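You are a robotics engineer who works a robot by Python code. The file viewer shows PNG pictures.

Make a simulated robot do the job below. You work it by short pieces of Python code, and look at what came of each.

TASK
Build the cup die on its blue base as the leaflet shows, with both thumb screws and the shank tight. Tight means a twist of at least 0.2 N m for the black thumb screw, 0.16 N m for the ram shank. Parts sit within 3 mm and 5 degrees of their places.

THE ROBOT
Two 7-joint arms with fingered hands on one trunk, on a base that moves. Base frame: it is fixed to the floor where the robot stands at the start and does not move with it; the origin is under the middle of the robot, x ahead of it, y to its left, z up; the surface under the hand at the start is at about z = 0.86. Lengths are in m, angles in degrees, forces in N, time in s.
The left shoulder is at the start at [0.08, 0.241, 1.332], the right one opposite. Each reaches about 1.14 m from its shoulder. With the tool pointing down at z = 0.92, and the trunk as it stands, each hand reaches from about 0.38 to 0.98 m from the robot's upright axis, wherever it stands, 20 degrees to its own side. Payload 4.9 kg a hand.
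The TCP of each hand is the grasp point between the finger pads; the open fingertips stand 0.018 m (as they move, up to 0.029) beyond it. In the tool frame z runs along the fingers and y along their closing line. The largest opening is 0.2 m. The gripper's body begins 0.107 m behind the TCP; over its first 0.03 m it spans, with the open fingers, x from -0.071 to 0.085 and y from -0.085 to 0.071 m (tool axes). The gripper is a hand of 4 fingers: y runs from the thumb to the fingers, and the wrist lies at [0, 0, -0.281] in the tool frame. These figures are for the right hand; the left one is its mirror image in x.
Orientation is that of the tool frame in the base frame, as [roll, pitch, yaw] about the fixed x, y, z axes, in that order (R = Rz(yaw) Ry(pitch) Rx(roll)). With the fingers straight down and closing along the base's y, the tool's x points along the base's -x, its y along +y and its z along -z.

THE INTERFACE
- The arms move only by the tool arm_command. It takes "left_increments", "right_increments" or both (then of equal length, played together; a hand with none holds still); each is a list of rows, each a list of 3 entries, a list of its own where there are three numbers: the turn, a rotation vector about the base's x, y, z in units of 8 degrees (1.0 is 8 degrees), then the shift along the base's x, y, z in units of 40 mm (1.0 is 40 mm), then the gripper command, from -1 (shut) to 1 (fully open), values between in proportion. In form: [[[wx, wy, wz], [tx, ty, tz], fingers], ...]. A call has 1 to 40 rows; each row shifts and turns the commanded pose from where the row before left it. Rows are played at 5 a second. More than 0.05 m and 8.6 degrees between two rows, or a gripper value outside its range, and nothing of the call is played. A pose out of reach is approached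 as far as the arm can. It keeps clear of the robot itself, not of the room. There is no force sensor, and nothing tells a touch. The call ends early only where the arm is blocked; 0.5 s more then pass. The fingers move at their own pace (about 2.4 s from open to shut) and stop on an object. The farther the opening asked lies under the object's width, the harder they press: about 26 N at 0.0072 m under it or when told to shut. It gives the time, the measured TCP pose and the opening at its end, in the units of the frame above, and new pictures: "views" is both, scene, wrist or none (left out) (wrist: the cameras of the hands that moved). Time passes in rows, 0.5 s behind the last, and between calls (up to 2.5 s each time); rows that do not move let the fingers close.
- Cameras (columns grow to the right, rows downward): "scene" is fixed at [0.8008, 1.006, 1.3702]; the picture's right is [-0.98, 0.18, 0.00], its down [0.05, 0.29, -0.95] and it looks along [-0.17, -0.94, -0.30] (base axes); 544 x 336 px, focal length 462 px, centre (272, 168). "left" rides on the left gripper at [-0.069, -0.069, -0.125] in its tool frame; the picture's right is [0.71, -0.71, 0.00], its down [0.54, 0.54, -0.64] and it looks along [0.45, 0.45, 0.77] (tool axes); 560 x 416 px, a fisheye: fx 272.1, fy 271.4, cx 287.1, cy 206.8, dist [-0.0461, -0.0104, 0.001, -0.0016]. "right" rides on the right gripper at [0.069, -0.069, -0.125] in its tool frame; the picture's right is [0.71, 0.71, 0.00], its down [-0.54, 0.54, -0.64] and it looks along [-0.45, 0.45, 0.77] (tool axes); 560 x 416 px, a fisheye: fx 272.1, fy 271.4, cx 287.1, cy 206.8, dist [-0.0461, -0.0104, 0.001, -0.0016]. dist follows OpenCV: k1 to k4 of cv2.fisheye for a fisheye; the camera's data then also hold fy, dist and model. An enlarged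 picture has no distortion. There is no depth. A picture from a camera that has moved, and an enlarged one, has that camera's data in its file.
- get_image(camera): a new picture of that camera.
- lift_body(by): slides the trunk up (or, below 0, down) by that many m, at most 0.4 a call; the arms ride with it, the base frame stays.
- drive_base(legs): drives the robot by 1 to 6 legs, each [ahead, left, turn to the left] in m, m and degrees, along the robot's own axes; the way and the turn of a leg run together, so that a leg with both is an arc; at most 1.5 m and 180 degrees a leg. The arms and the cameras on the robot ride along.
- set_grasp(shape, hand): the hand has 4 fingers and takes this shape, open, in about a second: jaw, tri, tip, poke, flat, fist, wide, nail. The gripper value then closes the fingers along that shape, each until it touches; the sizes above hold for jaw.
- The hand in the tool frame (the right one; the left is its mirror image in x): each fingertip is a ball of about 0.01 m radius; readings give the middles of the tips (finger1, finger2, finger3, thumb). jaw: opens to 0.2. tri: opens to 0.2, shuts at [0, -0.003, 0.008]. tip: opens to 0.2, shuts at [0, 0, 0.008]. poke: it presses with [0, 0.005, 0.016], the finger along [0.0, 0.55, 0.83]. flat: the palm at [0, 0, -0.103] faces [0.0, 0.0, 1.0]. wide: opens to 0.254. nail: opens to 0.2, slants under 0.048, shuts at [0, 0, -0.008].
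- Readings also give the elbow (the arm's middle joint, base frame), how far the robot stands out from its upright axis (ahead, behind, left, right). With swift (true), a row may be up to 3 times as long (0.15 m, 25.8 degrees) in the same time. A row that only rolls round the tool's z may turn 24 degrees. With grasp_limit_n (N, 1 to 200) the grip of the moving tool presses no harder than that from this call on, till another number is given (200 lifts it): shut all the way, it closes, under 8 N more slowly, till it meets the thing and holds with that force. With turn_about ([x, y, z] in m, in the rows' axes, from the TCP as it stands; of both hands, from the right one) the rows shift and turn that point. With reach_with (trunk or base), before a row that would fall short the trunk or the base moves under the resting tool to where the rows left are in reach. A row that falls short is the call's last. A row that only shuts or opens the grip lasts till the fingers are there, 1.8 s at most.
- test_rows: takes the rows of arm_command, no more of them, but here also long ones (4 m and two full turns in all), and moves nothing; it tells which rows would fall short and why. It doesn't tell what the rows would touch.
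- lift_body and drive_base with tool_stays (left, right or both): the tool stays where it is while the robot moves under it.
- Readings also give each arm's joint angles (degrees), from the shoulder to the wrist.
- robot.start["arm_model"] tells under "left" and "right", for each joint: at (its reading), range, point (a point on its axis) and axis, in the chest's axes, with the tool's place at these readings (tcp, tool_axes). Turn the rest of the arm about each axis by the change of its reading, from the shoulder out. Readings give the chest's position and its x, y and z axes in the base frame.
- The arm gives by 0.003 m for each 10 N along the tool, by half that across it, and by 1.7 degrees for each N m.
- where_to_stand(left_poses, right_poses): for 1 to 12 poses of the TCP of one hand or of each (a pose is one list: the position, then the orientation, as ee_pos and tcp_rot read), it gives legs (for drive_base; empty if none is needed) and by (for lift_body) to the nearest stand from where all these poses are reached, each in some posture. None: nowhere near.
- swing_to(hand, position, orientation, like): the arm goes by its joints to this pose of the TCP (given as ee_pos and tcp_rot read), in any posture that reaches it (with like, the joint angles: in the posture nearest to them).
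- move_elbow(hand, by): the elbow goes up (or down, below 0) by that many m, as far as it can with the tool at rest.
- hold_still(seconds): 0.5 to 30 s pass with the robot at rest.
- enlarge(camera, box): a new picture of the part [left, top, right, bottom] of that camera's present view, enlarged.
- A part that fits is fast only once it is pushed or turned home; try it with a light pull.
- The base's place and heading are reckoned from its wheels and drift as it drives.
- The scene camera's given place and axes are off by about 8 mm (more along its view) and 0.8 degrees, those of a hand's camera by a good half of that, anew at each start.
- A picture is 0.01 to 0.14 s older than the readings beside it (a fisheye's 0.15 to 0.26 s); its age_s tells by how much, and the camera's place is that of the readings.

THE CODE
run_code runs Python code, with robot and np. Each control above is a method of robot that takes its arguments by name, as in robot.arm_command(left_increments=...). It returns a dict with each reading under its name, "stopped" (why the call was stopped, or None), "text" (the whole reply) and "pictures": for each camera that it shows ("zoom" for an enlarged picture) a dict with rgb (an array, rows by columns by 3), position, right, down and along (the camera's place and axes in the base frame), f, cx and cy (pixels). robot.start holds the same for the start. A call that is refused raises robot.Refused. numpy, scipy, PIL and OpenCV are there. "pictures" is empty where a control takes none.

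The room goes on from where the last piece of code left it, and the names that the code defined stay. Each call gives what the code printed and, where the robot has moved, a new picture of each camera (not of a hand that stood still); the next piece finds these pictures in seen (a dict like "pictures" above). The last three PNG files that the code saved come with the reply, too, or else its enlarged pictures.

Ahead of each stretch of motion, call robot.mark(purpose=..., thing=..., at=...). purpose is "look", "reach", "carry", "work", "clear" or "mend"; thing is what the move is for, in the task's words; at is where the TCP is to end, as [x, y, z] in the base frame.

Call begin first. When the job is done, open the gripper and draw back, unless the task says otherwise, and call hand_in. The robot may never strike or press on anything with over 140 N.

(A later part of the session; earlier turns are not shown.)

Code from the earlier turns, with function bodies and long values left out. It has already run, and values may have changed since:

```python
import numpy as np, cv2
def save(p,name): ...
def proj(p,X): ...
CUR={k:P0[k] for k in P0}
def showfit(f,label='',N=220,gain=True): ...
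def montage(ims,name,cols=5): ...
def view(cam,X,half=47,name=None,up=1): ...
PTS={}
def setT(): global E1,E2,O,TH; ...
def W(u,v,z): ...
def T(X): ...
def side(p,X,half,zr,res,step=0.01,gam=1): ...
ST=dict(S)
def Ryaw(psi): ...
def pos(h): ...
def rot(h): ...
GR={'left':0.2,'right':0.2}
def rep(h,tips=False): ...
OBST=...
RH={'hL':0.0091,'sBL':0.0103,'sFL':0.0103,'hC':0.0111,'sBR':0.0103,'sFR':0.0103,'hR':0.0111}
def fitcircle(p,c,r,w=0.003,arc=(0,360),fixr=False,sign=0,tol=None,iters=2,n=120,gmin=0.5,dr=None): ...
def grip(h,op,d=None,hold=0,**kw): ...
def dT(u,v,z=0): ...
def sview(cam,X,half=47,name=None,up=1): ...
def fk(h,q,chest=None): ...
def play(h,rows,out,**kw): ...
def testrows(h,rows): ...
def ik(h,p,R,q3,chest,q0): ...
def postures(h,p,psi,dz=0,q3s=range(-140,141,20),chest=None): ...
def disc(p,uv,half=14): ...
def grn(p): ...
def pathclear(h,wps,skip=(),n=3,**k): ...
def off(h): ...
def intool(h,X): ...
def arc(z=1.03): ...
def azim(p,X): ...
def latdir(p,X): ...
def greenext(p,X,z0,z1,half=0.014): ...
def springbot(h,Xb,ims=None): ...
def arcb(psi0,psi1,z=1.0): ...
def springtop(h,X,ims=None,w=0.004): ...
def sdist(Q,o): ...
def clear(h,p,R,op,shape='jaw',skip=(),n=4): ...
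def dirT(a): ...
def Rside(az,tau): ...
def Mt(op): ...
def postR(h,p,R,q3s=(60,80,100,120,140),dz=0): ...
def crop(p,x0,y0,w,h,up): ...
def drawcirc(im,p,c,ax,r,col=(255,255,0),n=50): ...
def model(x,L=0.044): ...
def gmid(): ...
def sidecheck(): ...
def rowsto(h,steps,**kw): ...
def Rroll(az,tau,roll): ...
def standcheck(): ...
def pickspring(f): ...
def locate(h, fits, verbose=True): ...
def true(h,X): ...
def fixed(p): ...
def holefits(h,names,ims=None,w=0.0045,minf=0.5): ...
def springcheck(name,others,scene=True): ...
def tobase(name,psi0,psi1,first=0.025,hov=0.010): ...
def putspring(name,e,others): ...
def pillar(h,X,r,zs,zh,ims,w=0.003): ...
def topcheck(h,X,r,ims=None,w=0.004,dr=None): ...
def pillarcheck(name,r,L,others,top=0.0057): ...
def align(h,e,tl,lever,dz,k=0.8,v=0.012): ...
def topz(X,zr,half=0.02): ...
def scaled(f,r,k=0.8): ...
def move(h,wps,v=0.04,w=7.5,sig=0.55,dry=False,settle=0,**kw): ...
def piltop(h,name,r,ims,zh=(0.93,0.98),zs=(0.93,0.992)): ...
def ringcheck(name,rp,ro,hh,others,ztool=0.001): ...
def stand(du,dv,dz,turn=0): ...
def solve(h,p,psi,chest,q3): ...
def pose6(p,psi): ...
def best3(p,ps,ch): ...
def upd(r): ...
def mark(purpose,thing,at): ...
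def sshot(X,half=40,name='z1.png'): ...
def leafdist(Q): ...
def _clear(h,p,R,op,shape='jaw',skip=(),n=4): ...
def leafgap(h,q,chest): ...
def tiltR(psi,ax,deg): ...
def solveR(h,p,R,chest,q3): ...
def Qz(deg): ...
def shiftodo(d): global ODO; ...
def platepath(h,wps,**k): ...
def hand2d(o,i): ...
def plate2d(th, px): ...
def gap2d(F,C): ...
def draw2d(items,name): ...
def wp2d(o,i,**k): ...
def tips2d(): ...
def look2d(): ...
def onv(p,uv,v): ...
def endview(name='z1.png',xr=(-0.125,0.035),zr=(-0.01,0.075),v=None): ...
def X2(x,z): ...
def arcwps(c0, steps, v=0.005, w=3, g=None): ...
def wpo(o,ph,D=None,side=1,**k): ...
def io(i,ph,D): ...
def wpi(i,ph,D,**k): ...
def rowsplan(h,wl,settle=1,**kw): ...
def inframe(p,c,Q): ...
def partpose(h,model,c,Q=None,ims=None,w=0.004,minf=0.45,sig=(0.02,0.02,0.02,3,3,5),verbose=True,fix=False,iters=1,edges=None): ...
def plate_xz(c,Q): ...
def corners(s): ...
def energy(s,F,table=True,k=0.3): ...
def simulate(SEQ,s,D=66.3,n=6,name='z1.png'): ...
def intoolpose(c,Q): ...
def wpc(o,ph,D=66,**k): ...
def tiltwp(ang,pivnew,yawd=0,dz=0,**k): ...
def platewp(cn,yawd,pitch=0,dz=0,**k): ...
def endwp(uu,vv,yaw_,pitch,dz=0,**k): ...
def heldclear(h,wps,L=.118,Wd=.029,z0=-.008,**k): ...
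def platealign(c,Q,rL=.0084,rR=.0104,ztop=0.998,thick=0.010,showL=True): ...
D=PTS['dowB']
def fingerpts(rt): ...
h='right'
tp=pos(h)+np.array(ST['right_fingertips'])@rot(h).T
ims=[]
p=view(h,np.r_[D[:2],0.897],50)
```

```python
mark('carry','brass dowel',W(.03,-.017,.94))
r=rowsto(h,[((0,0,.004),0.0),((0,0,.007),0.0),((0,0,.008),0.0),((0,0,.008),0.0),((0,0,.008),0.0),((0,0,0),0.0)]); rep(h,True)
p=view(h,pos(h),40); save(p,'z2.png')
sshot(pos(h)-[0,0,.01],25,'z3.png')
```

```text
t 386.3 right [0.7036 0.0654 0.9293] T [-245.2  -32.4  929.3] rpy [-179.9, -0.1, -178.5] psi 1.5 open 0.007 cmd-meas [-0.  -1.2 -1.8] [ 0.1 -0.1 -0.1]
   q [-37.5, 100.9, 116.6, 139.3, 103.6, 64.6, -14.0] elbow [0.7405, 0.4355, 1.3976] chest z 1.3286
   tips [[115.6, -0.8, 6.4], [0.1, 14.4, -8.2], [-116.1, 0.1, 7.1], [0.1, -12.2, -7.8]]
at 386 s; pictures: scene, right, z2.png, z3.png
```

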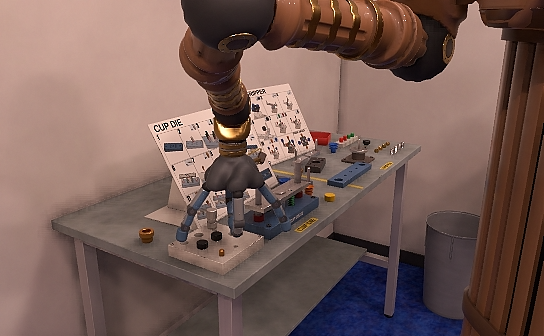

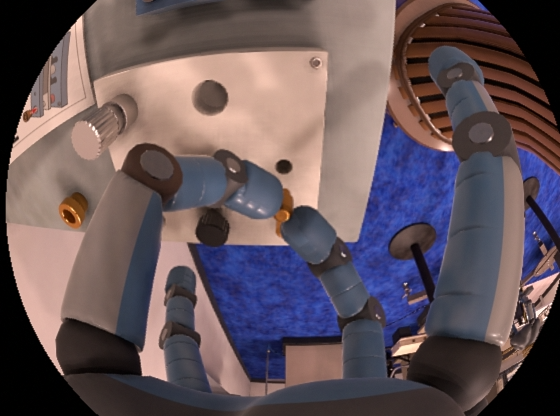

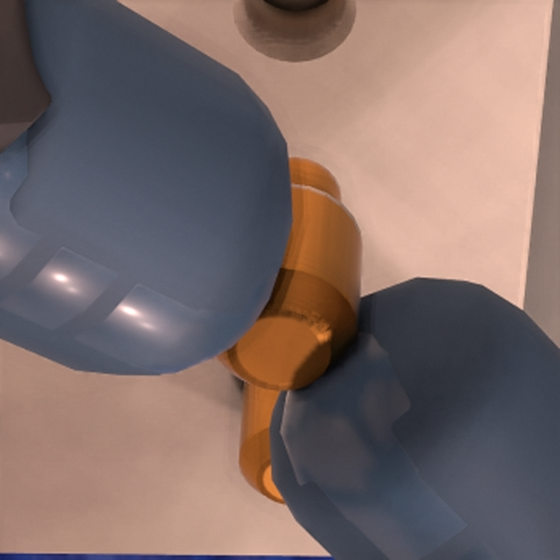

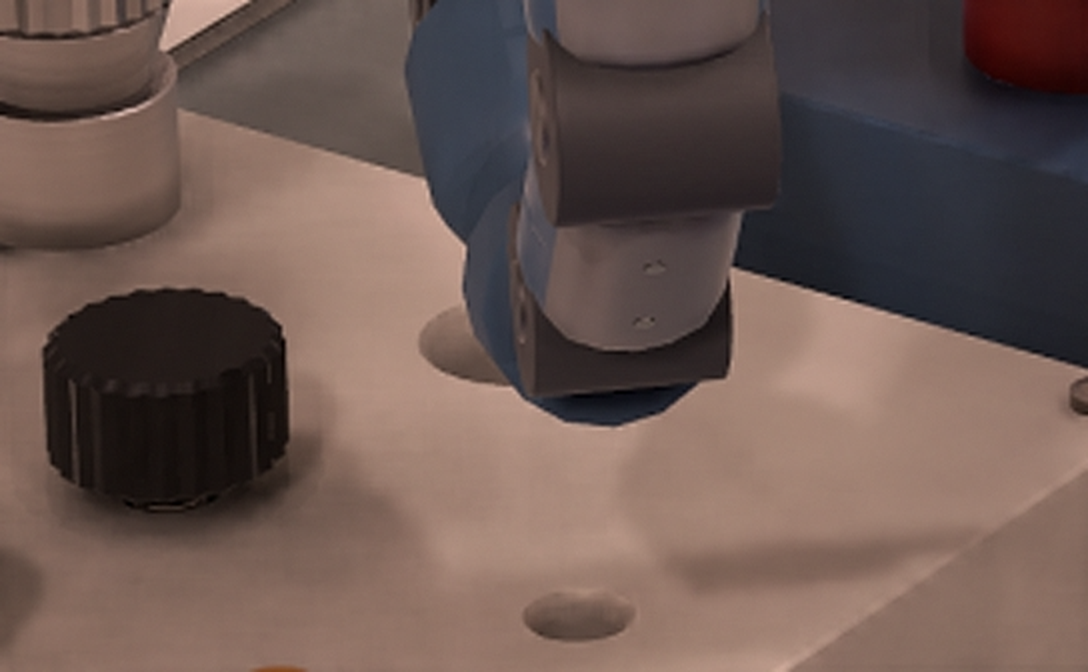

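```python
r=upd(robot.get_image(camera='right')); rep(h,True)
pz=view(h,pos(h)+[0,0,0.001],24)
def drawrev(p,top_,axis,prof,up=2,col=(0,255,0),im=None,gam=0.75):
    if im is None: im=cv2.resize((255*(p['rgb']/255.)**gam).astype(np.uint8),None,fx=up,fy=up,interpolation=cv2.INTER_CUBIC)
    axis=np.array(axis,float); axis/=np.linalg.norm(axis); a=np.cross(axis,E1); a/=np.linalg.norm(a); b=np.cross(axis,a); t=np.linspace(0,2*np.pi,72)
    for d,r_ in prof:
        P=top_-axis*d+r_*(np.cos(t)[:,None]*a+np.sin(t)[:,None]*b); uv=proj(p,P)*up
        for q in uv: cv2.circle(im,(int(q[0]),int(q[1])),1,col,-1)
    return im
DOW=[(0,.0031),(.0004,.0039),(.0028,.006),(.0143,.006),(.0203,.004)]
X=pos(h)+rot(h)@np.array([0.0005,0.001,-0.0075])
f=fitcircle(pz,X,.0035,0.003,dr=0.0006); print(intool(h,f['c']),f['r'],f['frac'])
save(drawrev(pz,f['c'],[0,0,1],DOW),'z1.png')
```

```text
t 386.3 right [0.7036 0.0654 0.9293] T [-245.2  -32.4  929.3] rpy [-179.9, -0.1, -178.5] psi 1.5 open 0.007 cmd-meas [-0.  -1.2 -1.8] [ 0.1 -0.1 -0.1]
   q [-37.5, 100.9, 116.6, 139.3, 103.6, 64.6, -14.0] elbow [0.7405, 0.4355, 1.3976] chest z 1.3286
   tips [[115.6, -0.8, 6.4], [0.1, 14.4, -8.2], [-116.1, 0.1, 7.1], [0.1, -12.2, -7.8]]
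[-0.9   1.22 -7.5 ] 0.003866869966775461 0.8333333333333334
at 386 s; pictures: z1.png
```

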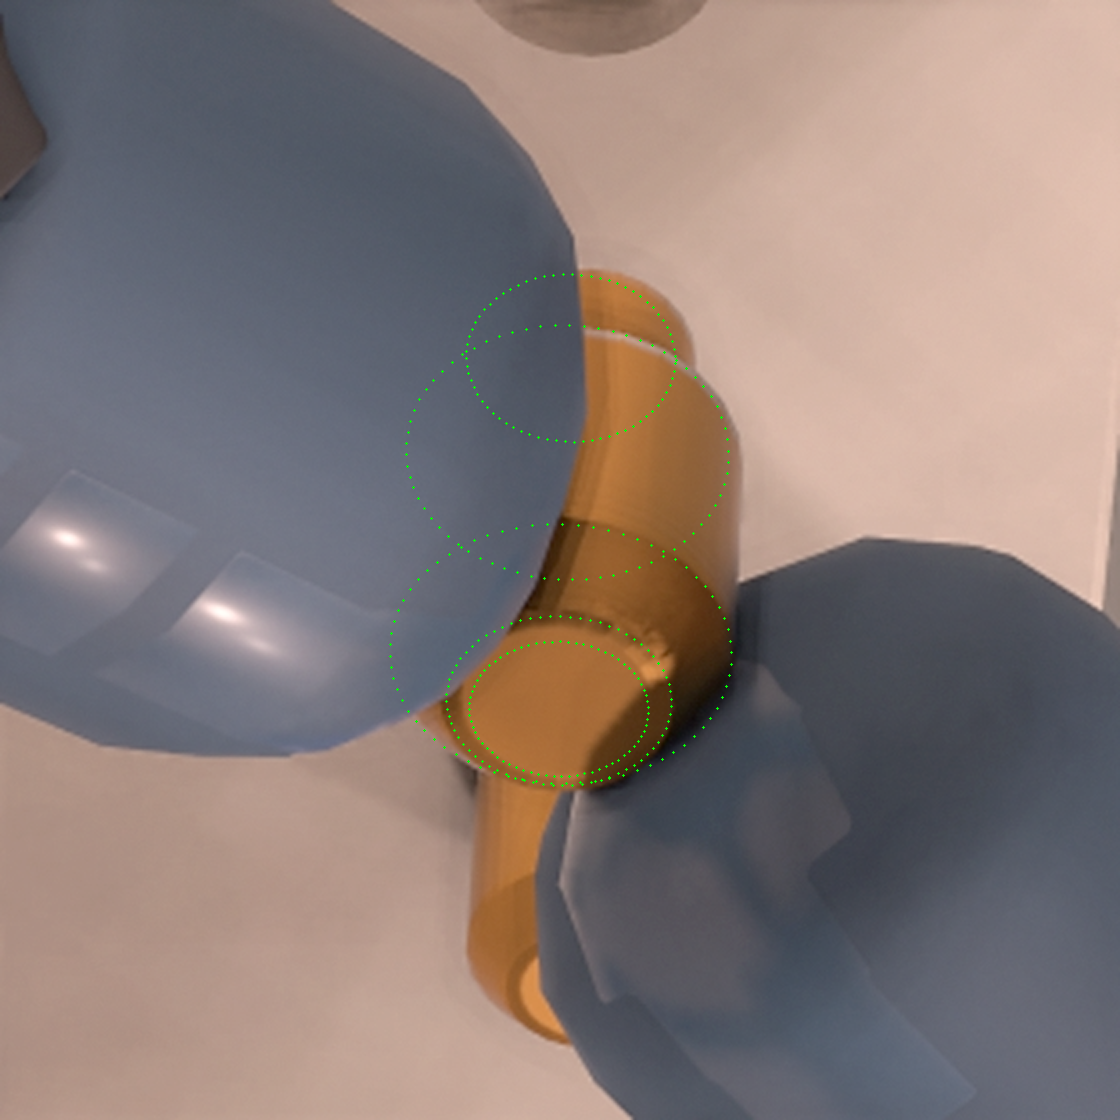

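```python
OBST.pop('dowB',None)
PTS['dR']=W(.03,-.017,.9345); PTS['dL']=W(-.03,.017,.9345)
tipoff=np.array([-0.0004,0.0017,0.0128])
tgt=PTS['dR']-Ryaw(1.5)@tipoff+[0,0,0.014]
print(T(tgt))
wps=[dict(p=W(-.205,-.036,.995)),dict(p=W(-.13,-.036,1.022)),dict(p=W(-.06,-.03,1.022)),dict(p=tgt+[0,0,0.025]),dict(p=tgt,v=0.015)]
GR[h]=0.01
pathclear(h,wps,n=5,v=0.03,sig=0.7)
GR[h]=0.0
move(h,wps,v=0.03,sig=0.7,dry=True)
```

```text
[ 0.03148275 -0.01607725  0.9613    ]
clear [(8.3, 'strip', 'f2'), (9.5, 'pilL', 'th'), (12.7, 'punch', 'f2'), (15.1, 'pilR', 'th'), (20.5, 'sFR', 'th')]
15 every row is in reach
at 386 s; pictures: scene
```

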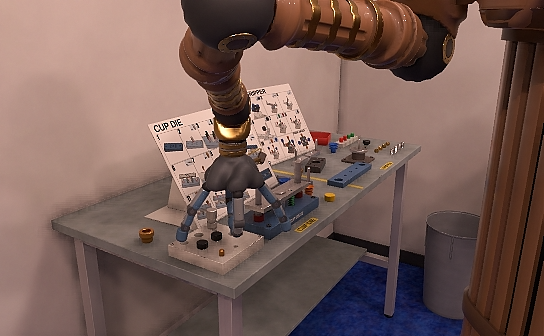

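```python
wps=[dict(p=W(-.21,-.038,1.0)),dict(p=W(-.14,-.04,1.026)),dict(p=W(-.06,-.03,1.026)),dict(p=tgt+[0,0,0.025]),dict(p=tgt,v=0.015)]
move(h,wps,v=0.03,sig=0.7,settle=1); rep(h,True)
pz=view(h,pos(h)-[0,0,0.012],45); save(pz,'z1.png')
sshot(PTS['dR'],35,'z2.png')
```

```text
t 389.6 right [ 0.5248 -0.1431  0.9611] T [ 29.1 -17.9 961.1] rpy [180.0, -0.2, -178.5] psi 1.5 open 0.007 cmd-meas [-0.3 -3.   0.2] [ 0.01 -0.2  -0.1 ]
   q [4.0, 98.9, 109.4, 138.7, 98.8, 70.7, -54.5] elbow [0.8079, 0.121, 1.3826] chest z 1.3291
   tips [[115.6, -0.8, 6.4], [0.1, 14.4, -8.2], [-116.1, 0.1, 7.1], [0.1, -12.2, -7.8]]
at 390 s; pictures: scene, right, z1.png, z2.png
```

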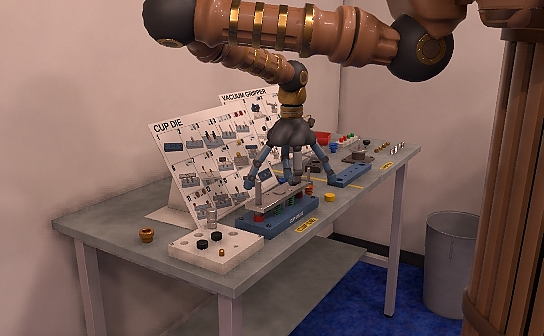

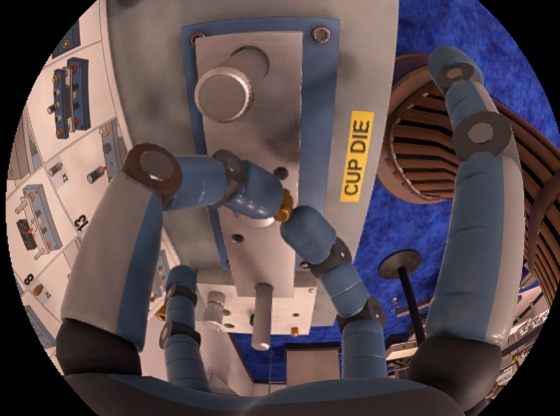

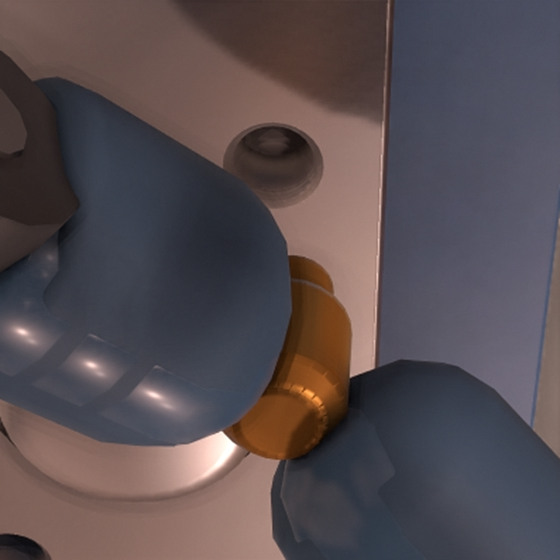

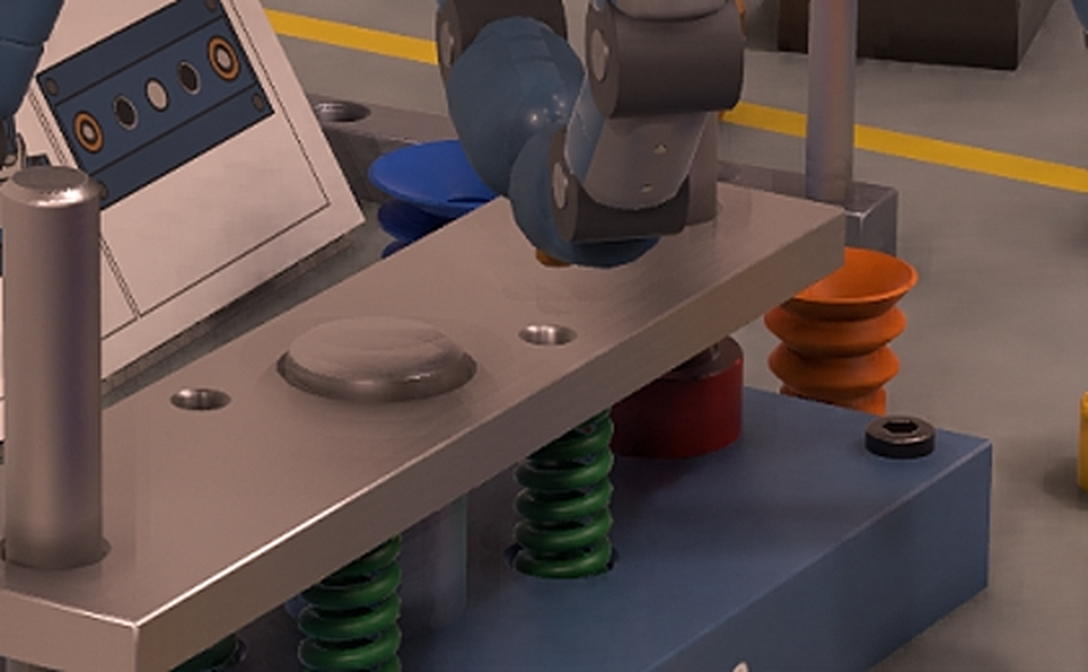

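```python
ims=[]
RH['dR']=.0052; RH['dL']=.0052
F=holefits(h,['lab','dR','dL'],ims)
for x in F: print((T(x[1])*1e3).round(2),(T(x[2])*1e3).round(2))
locate(h,F)
pz=view(h,pos(h)+[0,0,0.001],24)
X=pos(h)+rot(h)@np.array([-0.0009,0.0012,-0.0075])
f=fitcircle(pz,X,.0038,0.002,dr=0.0004); print(intool(h,f['c']),f['r'],f['frac'])
ax=rot(h)@(np.array([-0.0009,0.0012,-0.0075])-tipoff)
im=drawrev(pz,f['c'],ax,DOW,up=1)
ims.append(im)
tip=true(h,pos(h)+rot(h)@tipoff); print('tip true',(T(tip)*1e3).round(2),'scene lat',(tip-PTS['dR'])@latdir(CUR['scene'],tip)*1e3)
montage(ims,'z1.png')
ps=view('scene',PTS['dR']+[0,0,.008],12); save(side(ps,PTS['dR'],0.014,(0.926,0.958),0.00004,0.002,0.7),'z2.png')
```

```text
[-47.18 -75.29 860.54] [-50.4  -75.99 860.54]
[-47.24 -94.93 860.55] [-50.42 -96.01 860.55]
[ 32.9  -16.93 934.5 ] [ 30.  -17.  934.5]
[-25.44  16.43 934.5 ] [-30.   17.  934.5]
fix T [-1.01 -0.22  3.07] [-0.08 -0.12  0.1 ] res [0.6 0.1 0.5 0.7]
[-0.78  1.08 -7.5 ] 0.004077334440675162 0.7333333333333333
tip true [ 26.6  -19.06 951.37] scene lat 0.07489568053824437
at 390 s; pictures: z1.png, z2.png
```

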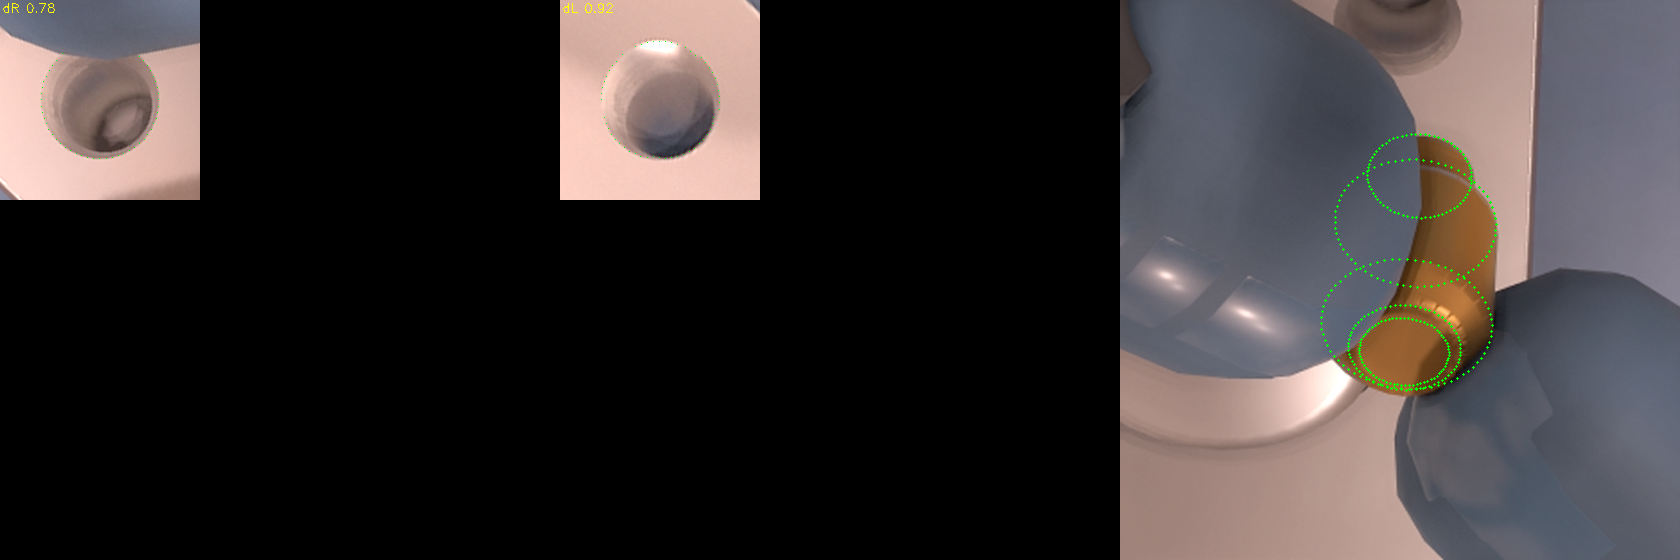

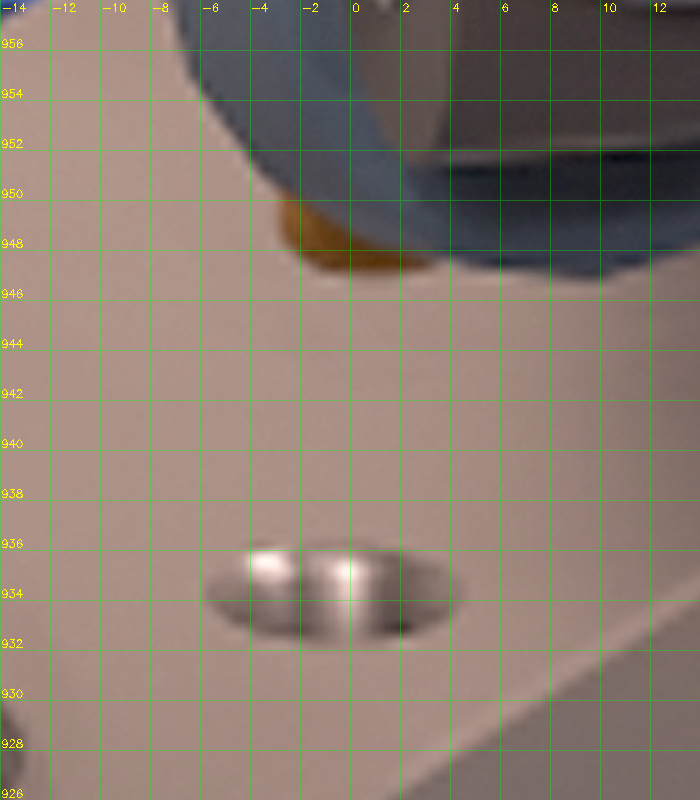

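```python
move(h,[dict(d=dT(.0029,.0021,-.011))],v=0.006,sig=0.4,settle=1); rep(h,True)
def dowcheck(name,top_tool=(-0.0009,0.0012,-0.0075),tip_tool=None,others=('lab','dL')):
    tip_tool=tipoff if tip_tool is None else np.array(tip_tool)
    ims=[]; F=holefits(h,list(others)+[name],ims); locate(h,F)
    pz=view(h,pos(h)-[0,0,0.006],28); X=pos(h)+rot(h)@np.array(top_tool)
    im=drawrev(pz,X,rot(h)@(np.array(top_tool)-tip_tool),DOW,up=1.5 and 2)
    im=drawrev(fixed(pz),PTS[name],[0,0,1],[(0,.0052),(0.001,.00425)],up=2,col=(255,255,0),im=im); save(im,'z1.png')
    tip=true(h,pos(h)+rot(h)@tip_tool); print('tip-hole',((T(tip)-T(PTS[name]))*1e3).round(2),'scene lat',(tip-PTS[name])@latdir(CUR['scene'],tip)*1e3)
    ps=view('scene',PTS[name]+[0,0,.004],12); save(side(ps,PTS[name],0.014,(0.926,0.952),0.00004,0.002,0.7),'z2.png')
dowcheck('dR')
```

```text
t 390.6 right [ 0.5241 -0.146   0.9512] T [ 31.6 -16.4 951.2] rpy [-179.9, -0.2, -178.5] psi 1.5 open 0.007 cmd-meas [-0.1 -3.7 -0.9] [ 0.11 -0.2  -0.1 ]
   q [4.7, 97.9, 110.5, 137.9, 100.2, 70.4, -54.7] elbow [0.8084, 0.1184, 1.3753] chest z 1.3291
   tips [[115.6, -0.8, 6.4], [0.1, 14.4, -8.2], [-116.1, 0.1, 7.1], [0.1, -12.2, -7.8]]
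fix T [-0.55  0.06  1.26] [-0.15 -0.03  0.35] res [0.5 0.4 0.5]
tip-hole [-0.31 -0.28  5.15] scene lat 0.08897902467556604
at 391 s; pictures: scene, right, z1.png, z2.png
```

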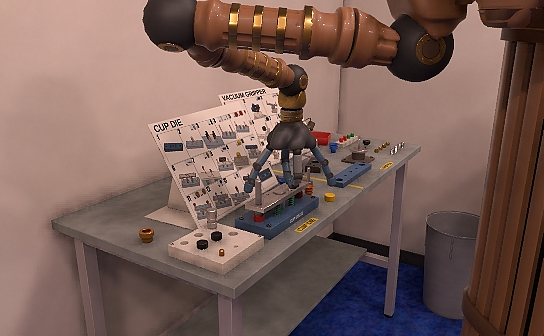

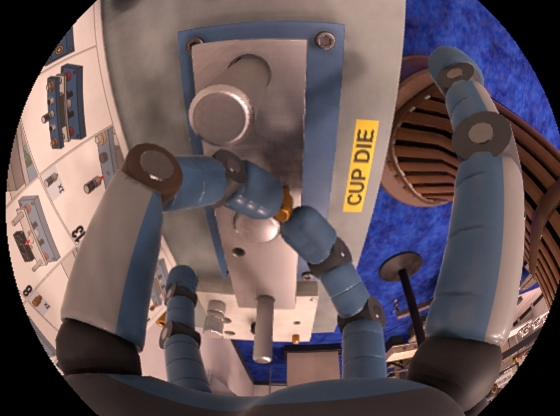

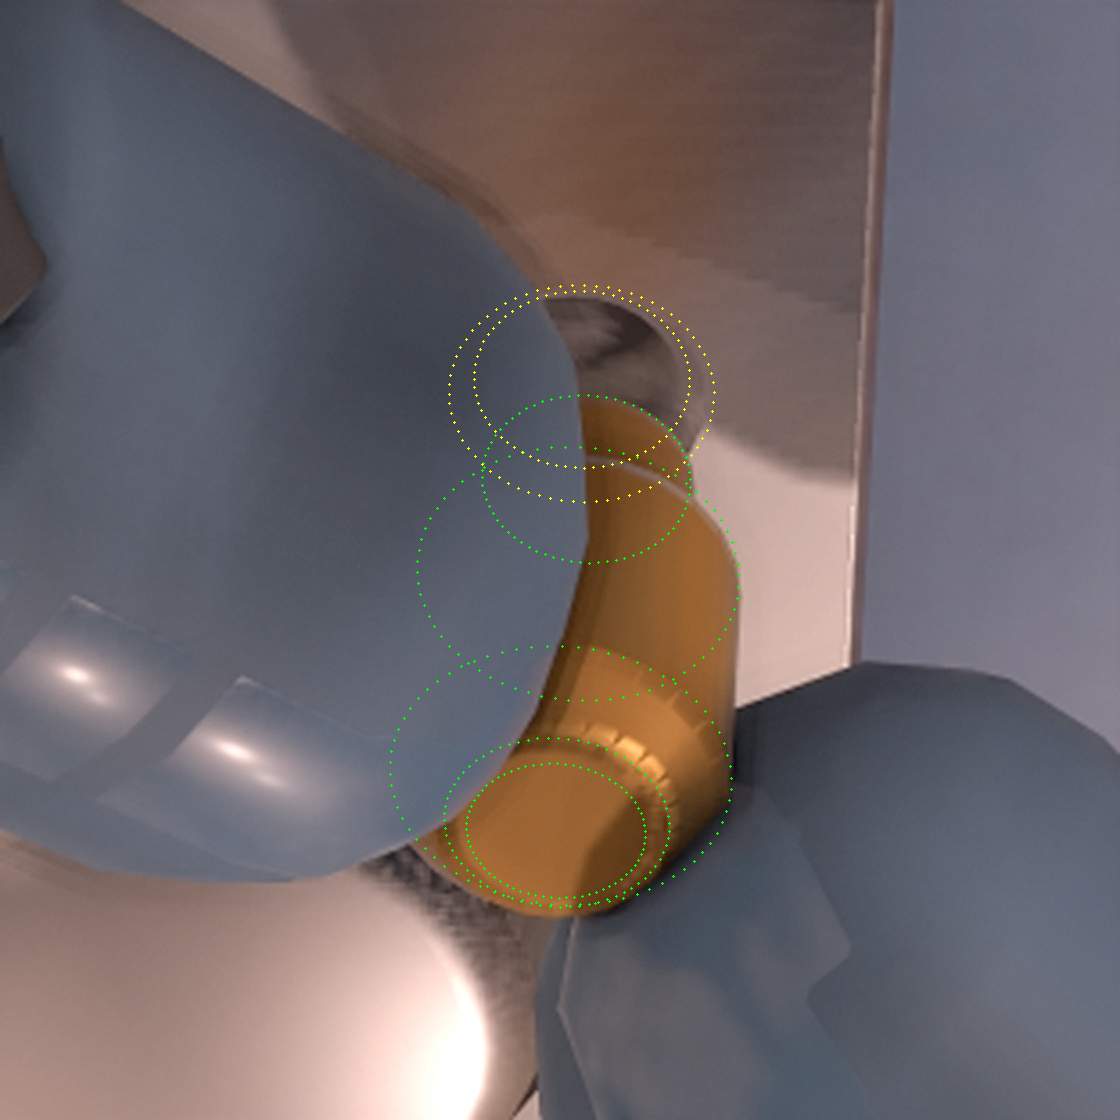

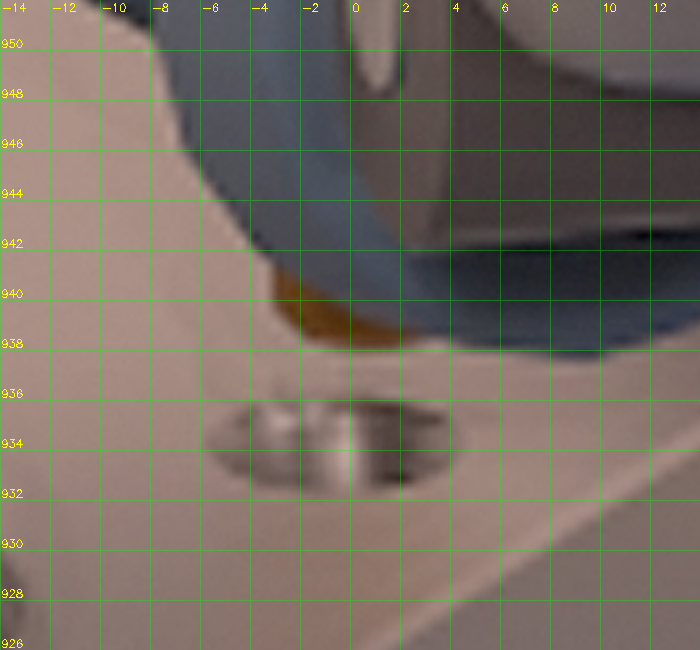

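```python
rowsto(h,[(dT(-.0007,.0006,-.002),0),(dT(0,0,-.003),0),(dT(0,0,-.003),0),(dT(0,0,-.0025),0),(dT(0,0,-.001),0),((0,0,0),0)]); rep(h,True)
dowcheck('dR')
```

```text
t 391.8 right [ 0.5251 -0.1476  0.9403] T [ 32.1 -14.6 940.3] rpy [-179.9, -0.2, -178.5] psi 1.5 open 0.0084 cmd-meas [-0.2 -2.  -1.5] [ 0.11 -0.2  -0.1 ]
   q [5.0, 97.1, 111.7, 137.4, 101.6, 70.2, -54.7] elbow [0.807, 0.1157, 1.3687] chest z 1.3291
   tips [[115.6, -0.8, 6.4], [0.1, 14.4, -8.2], [-116.1, 0.1, 7.1], [0.2, -12.4, -10.9]]
fix T [-1.61 -1.46  0.94] [-0.11 -0.03  0.24] res [0.5 0.2 0.4]
tip-hole [-0.91  0.02 -6.07] scene lat -0.4742942923022507
at 392 s; pictures: scene, right, z1.png, z2.png
```

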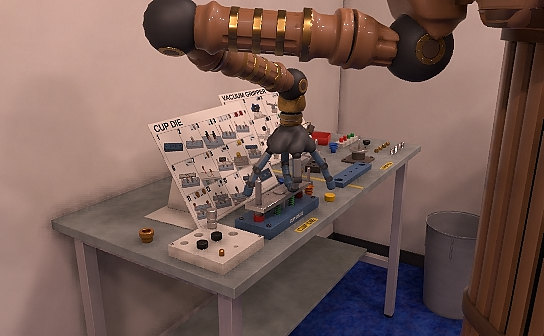

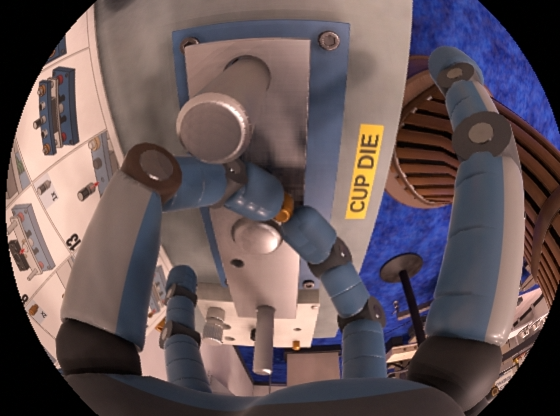

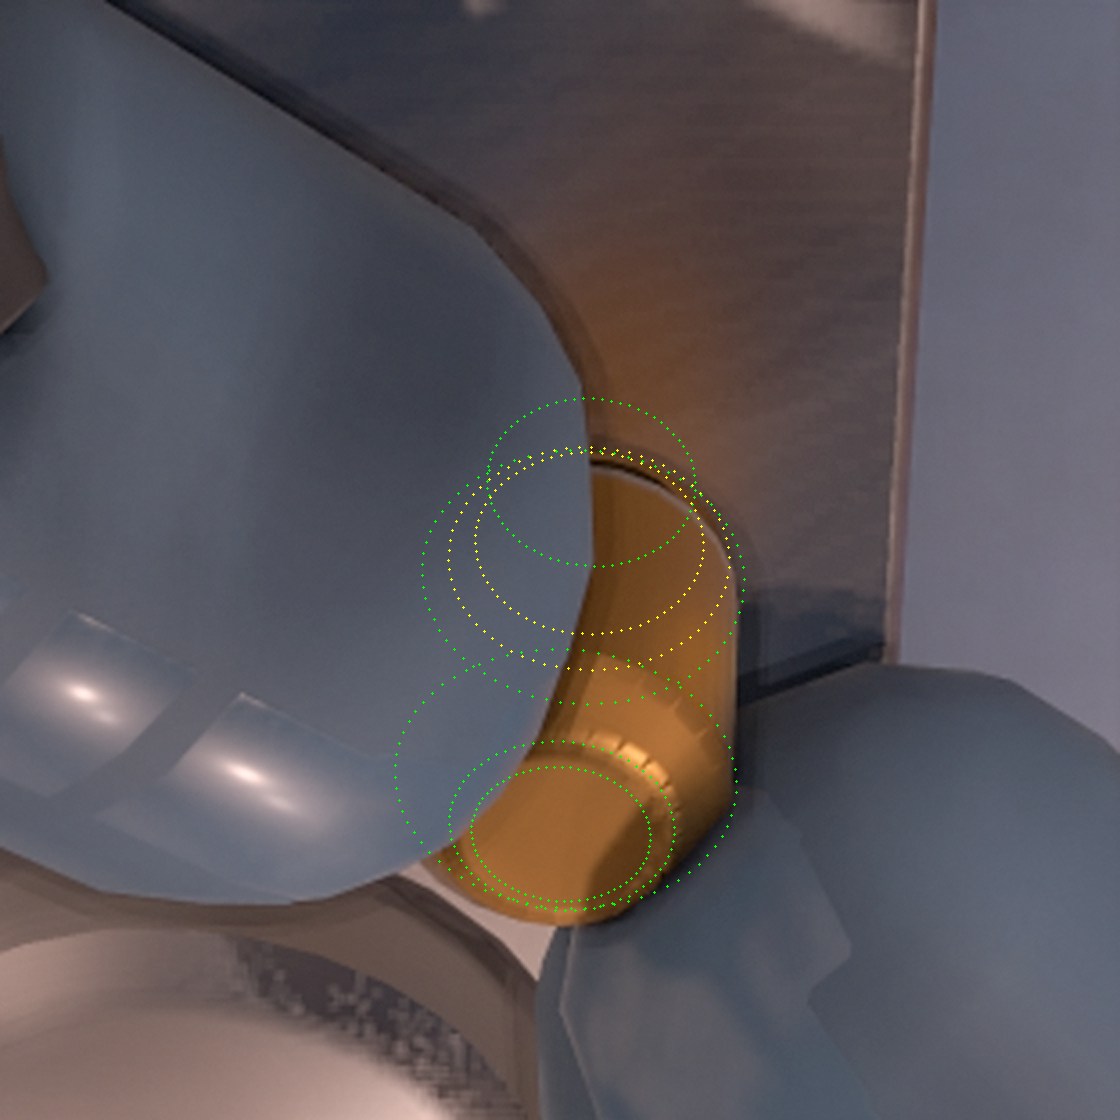

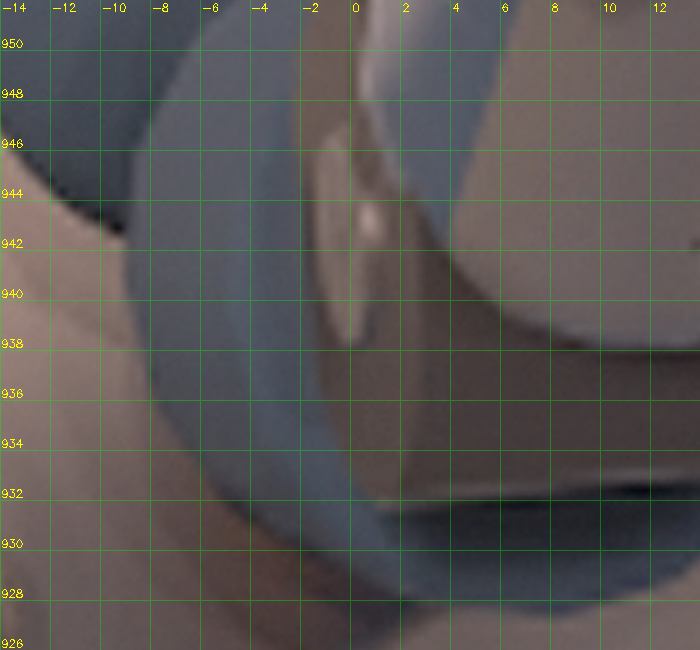

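```python
mark('clear','brass dowel',pos(h)+[0,0,.03])
r=grip(h,0.024,d=(0,0,0.001),grasp_limit_n=200); rep(h,True)
OBST['dowR']=('c',.03,-.017,.006,.949)
A=PTS['dowA']; hov=np.r_[A[:2],0.925]+dT(.001,.002,0)
wps=[dict(d=(0,0,.03)),dict(p=W(0,-.025,1.0)),dict(p=W(-.055,-.035,1.028)),dict(p=W(-.15,-.04,1.028),psi=-12),dict(p=W(-.27,-.035,0.985),psi=-30),dict(p=hov+[0,0,.012]),dict(p=hov,v=.02)]
pathclear(h,wps,n=6,skip=('strip','dowR','punch','sFR'))
move(h,wps,dry=True)
save(view(h,PTS['dR'],35),'z1.png')
```

```text
t 393.5 right [ 0.5249 -0.1473  0.9407] T [ 32.  -14.9 940.7] rpy [-179.9, -0.2, -178.5] psi 1.5 open 0.0236 cmd-meas [ 0.  -2.3 -0.9] [ 0.11 -0.2  -0.1 ]
   q [5.0, 97.1, 111.7, 137.4, 101.5, 70.2, -54.8] elbow [0.8079, 0.1126, 1.3686] chest z 1.3291
   tips [[144.6, 0.4, -10.9], [0.0, 20.8, -7.8], [-141.5, 0.6, -7.7], [0.2, -21.7, -7.6]]
clear [(10.7, 'dowA', 'f2'), (15.3, 'sBR', 'th'), (16.2, 'pilR', 'th'), (16.4, 'pilL', 'th'), (18.0, 'tray', 'f2'), (26.2, 'scrB', 'th')]
13 every row is in reach
at 393 s; pictures: scene, right, z1.png
```

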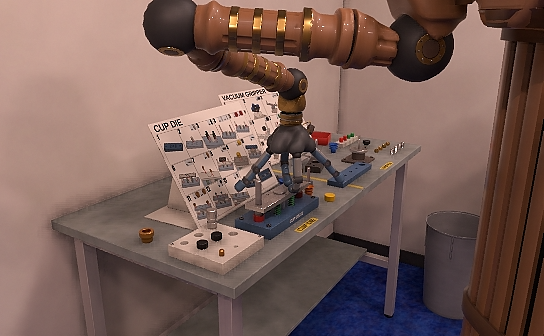

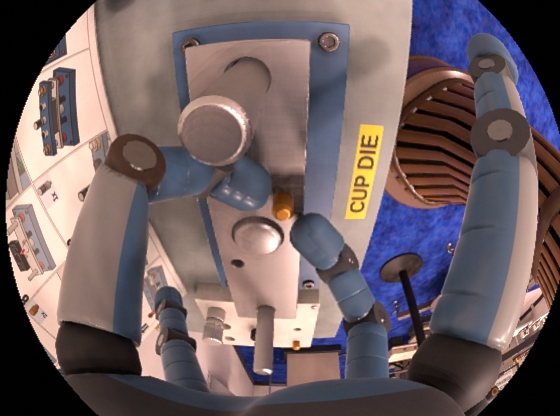

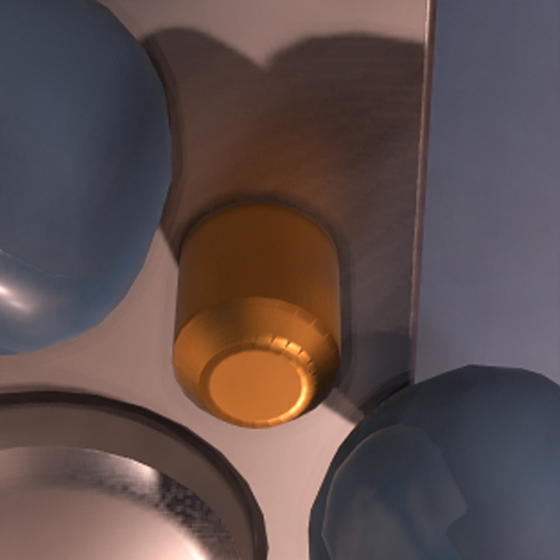

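```python
mark('reach','second brass dowel',np.r_[A[:2],0.8925])
move(h,wps,v=0.04,sig=0.6,settle=1); rep(h,True)
ims=[]
X=A.copy(); X[2]=.9028
p=view(h,X,18); fA=fitcircle(p,X,.0031,0.005,dr=0.0003); ims.append(showfit(fA,'A',260)); print((T(fA['c'])*1e3).round(2),fA['r'],fA['frac'],intool(h,fA['c']))
X=W(-.2453,-.0343,.8885); p=view(h,X,18); fB=fitcircle(p,X,.0052,0.005,dr=0.001); ims.append(showfit(fB,'B',260)); print((T(fB['c'])*1e3).round(2),fB['r'],fB['frac'])
montage(ims,'z1.png')
sshot(PTS['dR'],30,'z2.png')
sshot(A+[0,0,.005],20,'z3.png')
```

```text
t 396.8 right [0.7393 0.1024 0.9281] T [-296.6  -32.1  928.1] rpy [179.9, 0.0, 150.0] psi -30.0 open 0.0236 cmd-meas [-1.8 -1.5 -3.1] [-0.09  0.05  0.  ]
   q [-42.8, 101.8, 116.9, 136.0, 101.7, 63.2, 26.6] elbow [0.7148, 0.4674, 1.4019] chest z 1.3301
   tips [[146.1, -0.4, -13.0], [0.0, 20.8, -7.8], [-145.8, -0.1, -12.8], [0.2, -21.7, -7.6]]
[-294.93  -32.7   902.8 ] 0.0034256259000471152 0.43333333333333335 [ 0.99 -1.56 25.3 ]
[-245.1   -33.06  888.5 ] 0.004843791592277116 0.9166666666666666
at 397 s; pictures: scene, right, z1.png, z2.png, z3.png
```

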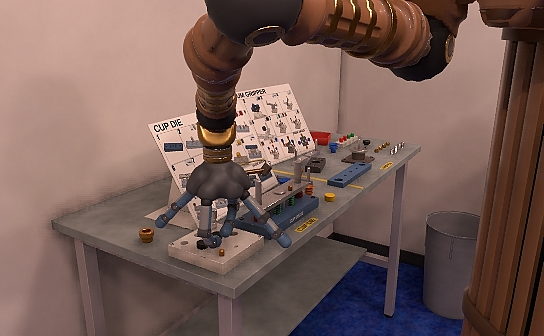

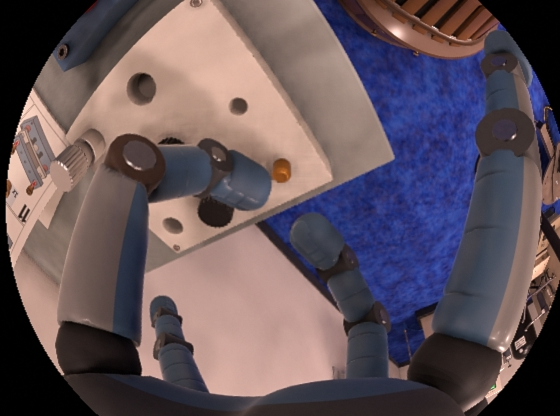

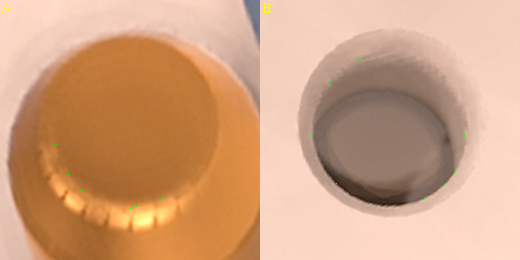

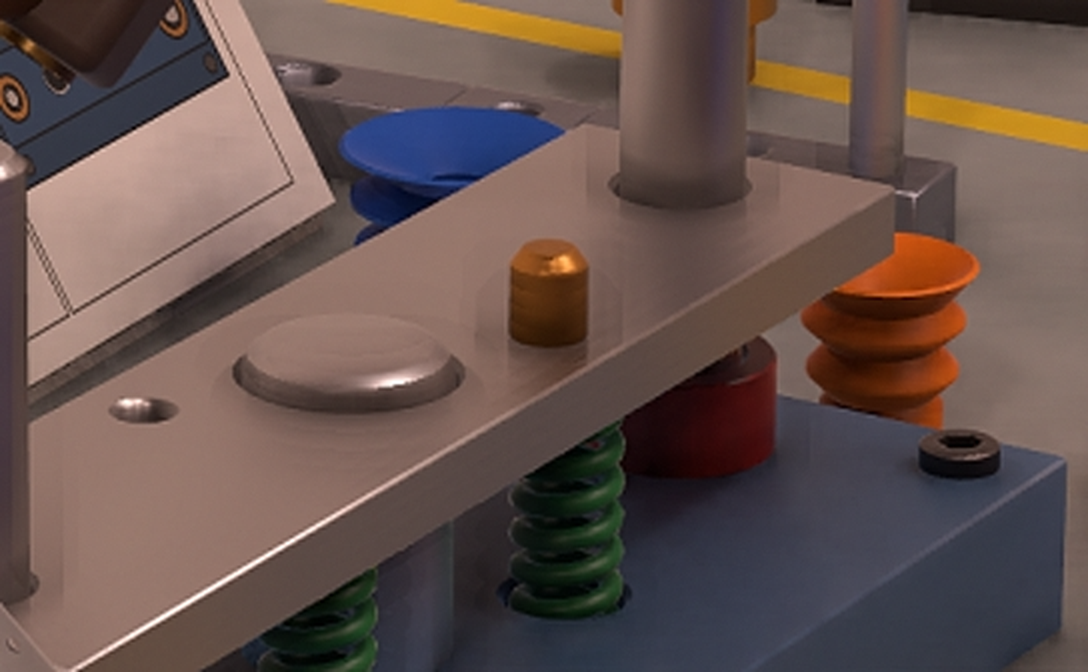

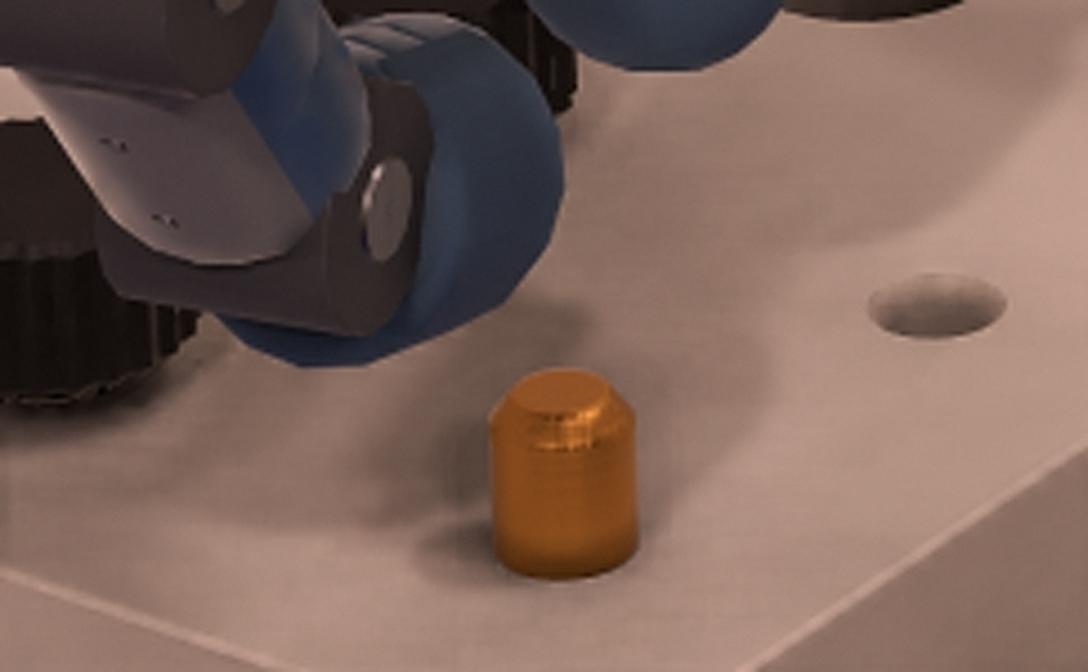

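```python
move(h,[dict(d=dT(.0015,-.0008,-.014),v=.014),dict(d=(0,0,-.0185),v=.009)],sig=0.45,settle=1); rep(h,True)
ims=[]
X=A.copy(); X[2]=.9028
p=view(h,X,18); fA=fitcircle(p,X,.0038,0.004,dr=0.0004); ims.append(showfit(fA,'A',260)); print((T(fA['c'])*1e3).round(2),fA['r'],fA['frac'],intool(h,fA['c']))
save(view(h,np.r_[A[:2],0.897],50),'z1.png')
sshot(A+[0,0,.0],20,'z3.png')
```

```text
t 398.1 right [0.7363 0.1022 0.8945] T [-294.4  -34.1  894.5] rpy [179.9, 0.0, 150.0] psi -30.0 open 0.0236 cmd-meas [-0.4 -1.9 -2. ] [-0.09  0.05  0.  ]
   q [-41.7, 98.6, 120.6, 134.6, 106.4, 62.6, 25.1] elbow [0.7245, 0.4627, 1.3755] chest z 1.3301
   tips [[146.1, -0.4, -13.0], [0.0, 20.8, -7.8], [-145.8, -0.1, -12.8], [0.2, -21.7, -7.6]]
[-294.82  -33.52  902.8 ] 0.003984441908975985 0.8583333333333333 [-0.68  0.26 -8.3 ]
at 398 s; pictures: scene, right, z1.png, z3.png
```

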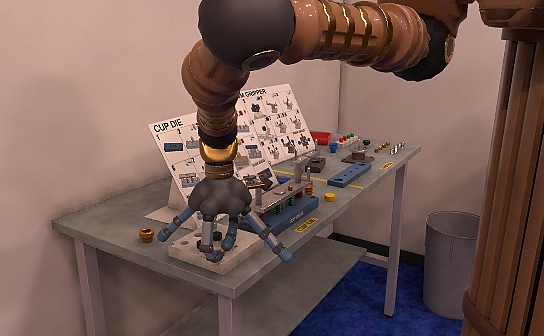

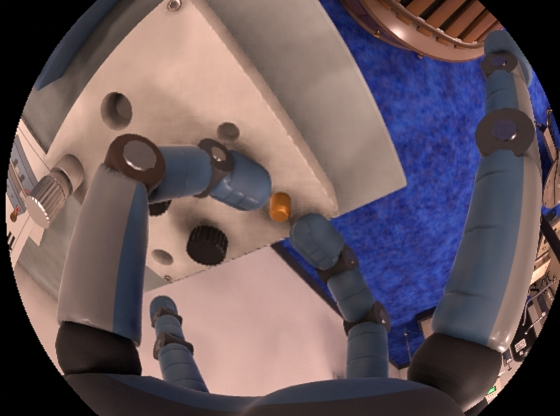

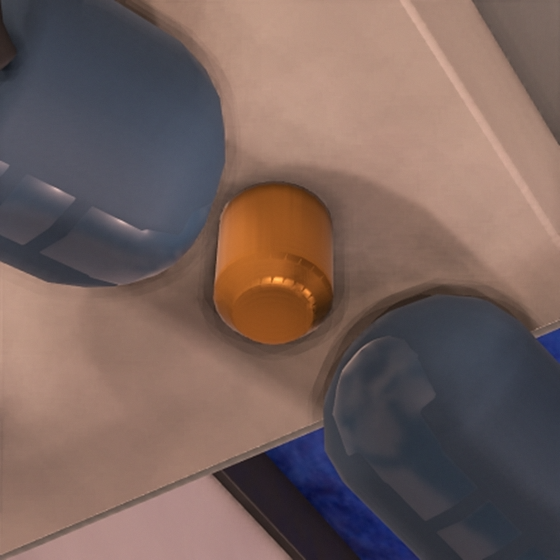

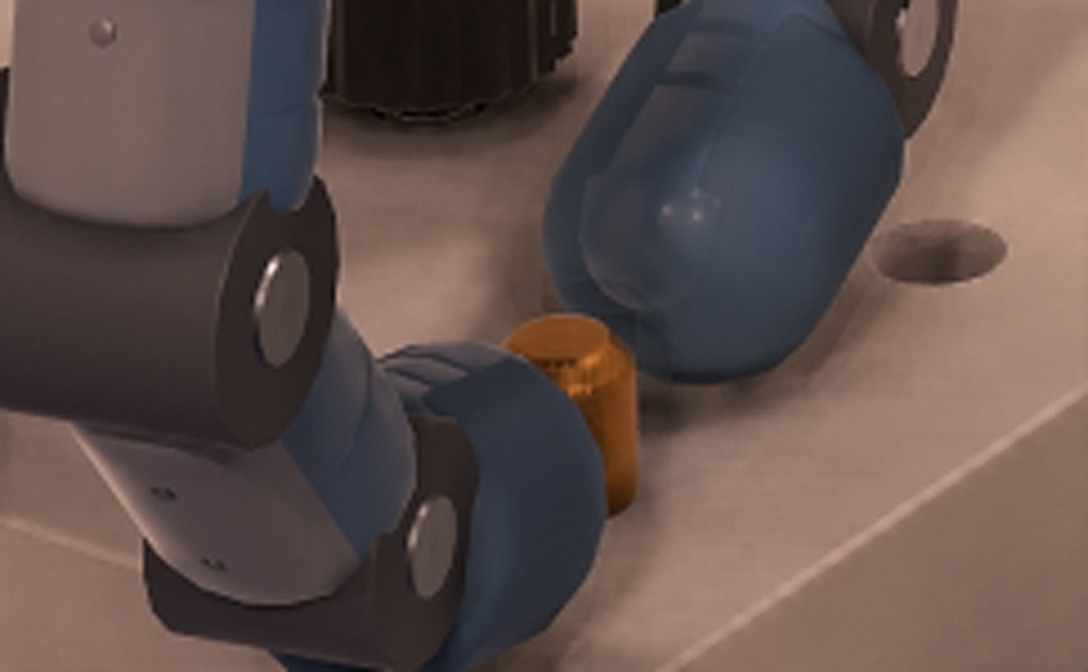

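```python
r=grip(h,0.0,hold=1,grasp_limit_n=6); rep(h,True)
OBST.pop('dowA',None)
op=ST['right_opening']
assert 0.004<op<0.013, op
mark('carry','second brass dowel',W(-.03,.017,.94))
r=rowsto(h,[((0,0,.004),0.0),((0,0,.007),0.0),((0,0,.008),0.0),((0,0,.008),0.0),((0,0,.008),0.0)]); rep(h,True)
pz=view(h,pos(h)+[0,0,0.001],24)
X=pos(h)+rot(h)@np.array([-0.0005,0.0005,-0.008])
f=fitcircle(pz,X,.0039,0.003,dr=0.0003); print(intool(h,f['c']),f['r'],f['frac'])
save(drawrev(pz,f['c'],[0,0,1],DOW),'z1.png')
sshot(pos(h)-[0,0,.005],14,'z3.png')
```

```text
t 399.8 right [0.7367 0.1023 0.8949] T [-294.8  -33.9  894.9] rpy [179.9, 0.1, 150.0] psi -30.0 open 0.008 cmd-meas [-0.8 -2.  -2.4] [-0.04  0.14 -0.  ]
   q [-41.7, 98.6, 120.6, 134.7, 106.5, 62.6, 25.0] elbow [0.7257, 0.4648, 1.3777] chest z 1.3301
   tips [[127.7, 0.1, 1.0], [-0.3, 12.7, -7.9], [-131.1, -0.4, -2.5], [0.2, -13.0, -8.3]]
t 401.3 right [0.7364 0.1028 0.9295] T [-294.9  -34.5  929.5] rpy [179.9, 0.0, 150.0] psi -30.0 open 0.0068 cmd-meas [-0.5 -2.5 -2. ] [-0.09  0.05  0.  ]
   q [-42.9, 102.0, 116.7, 136.5, 101.6, 63.3, 26.1] elbow [0.7175, 0.4672, 1.4028] chest z 1.3301
   tips [[114.8, 0.2, 6.0], [-0.3, 12.7, -7.9], [-115.7, 0.6, 7.3], [0.2, -13.0, -8.3]]
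[-1.31  0.36 -8.  ] 0.003854010101277405 0.6333333333333333
at 401 s; pictures: scene, right, z1.png, z3.png
```

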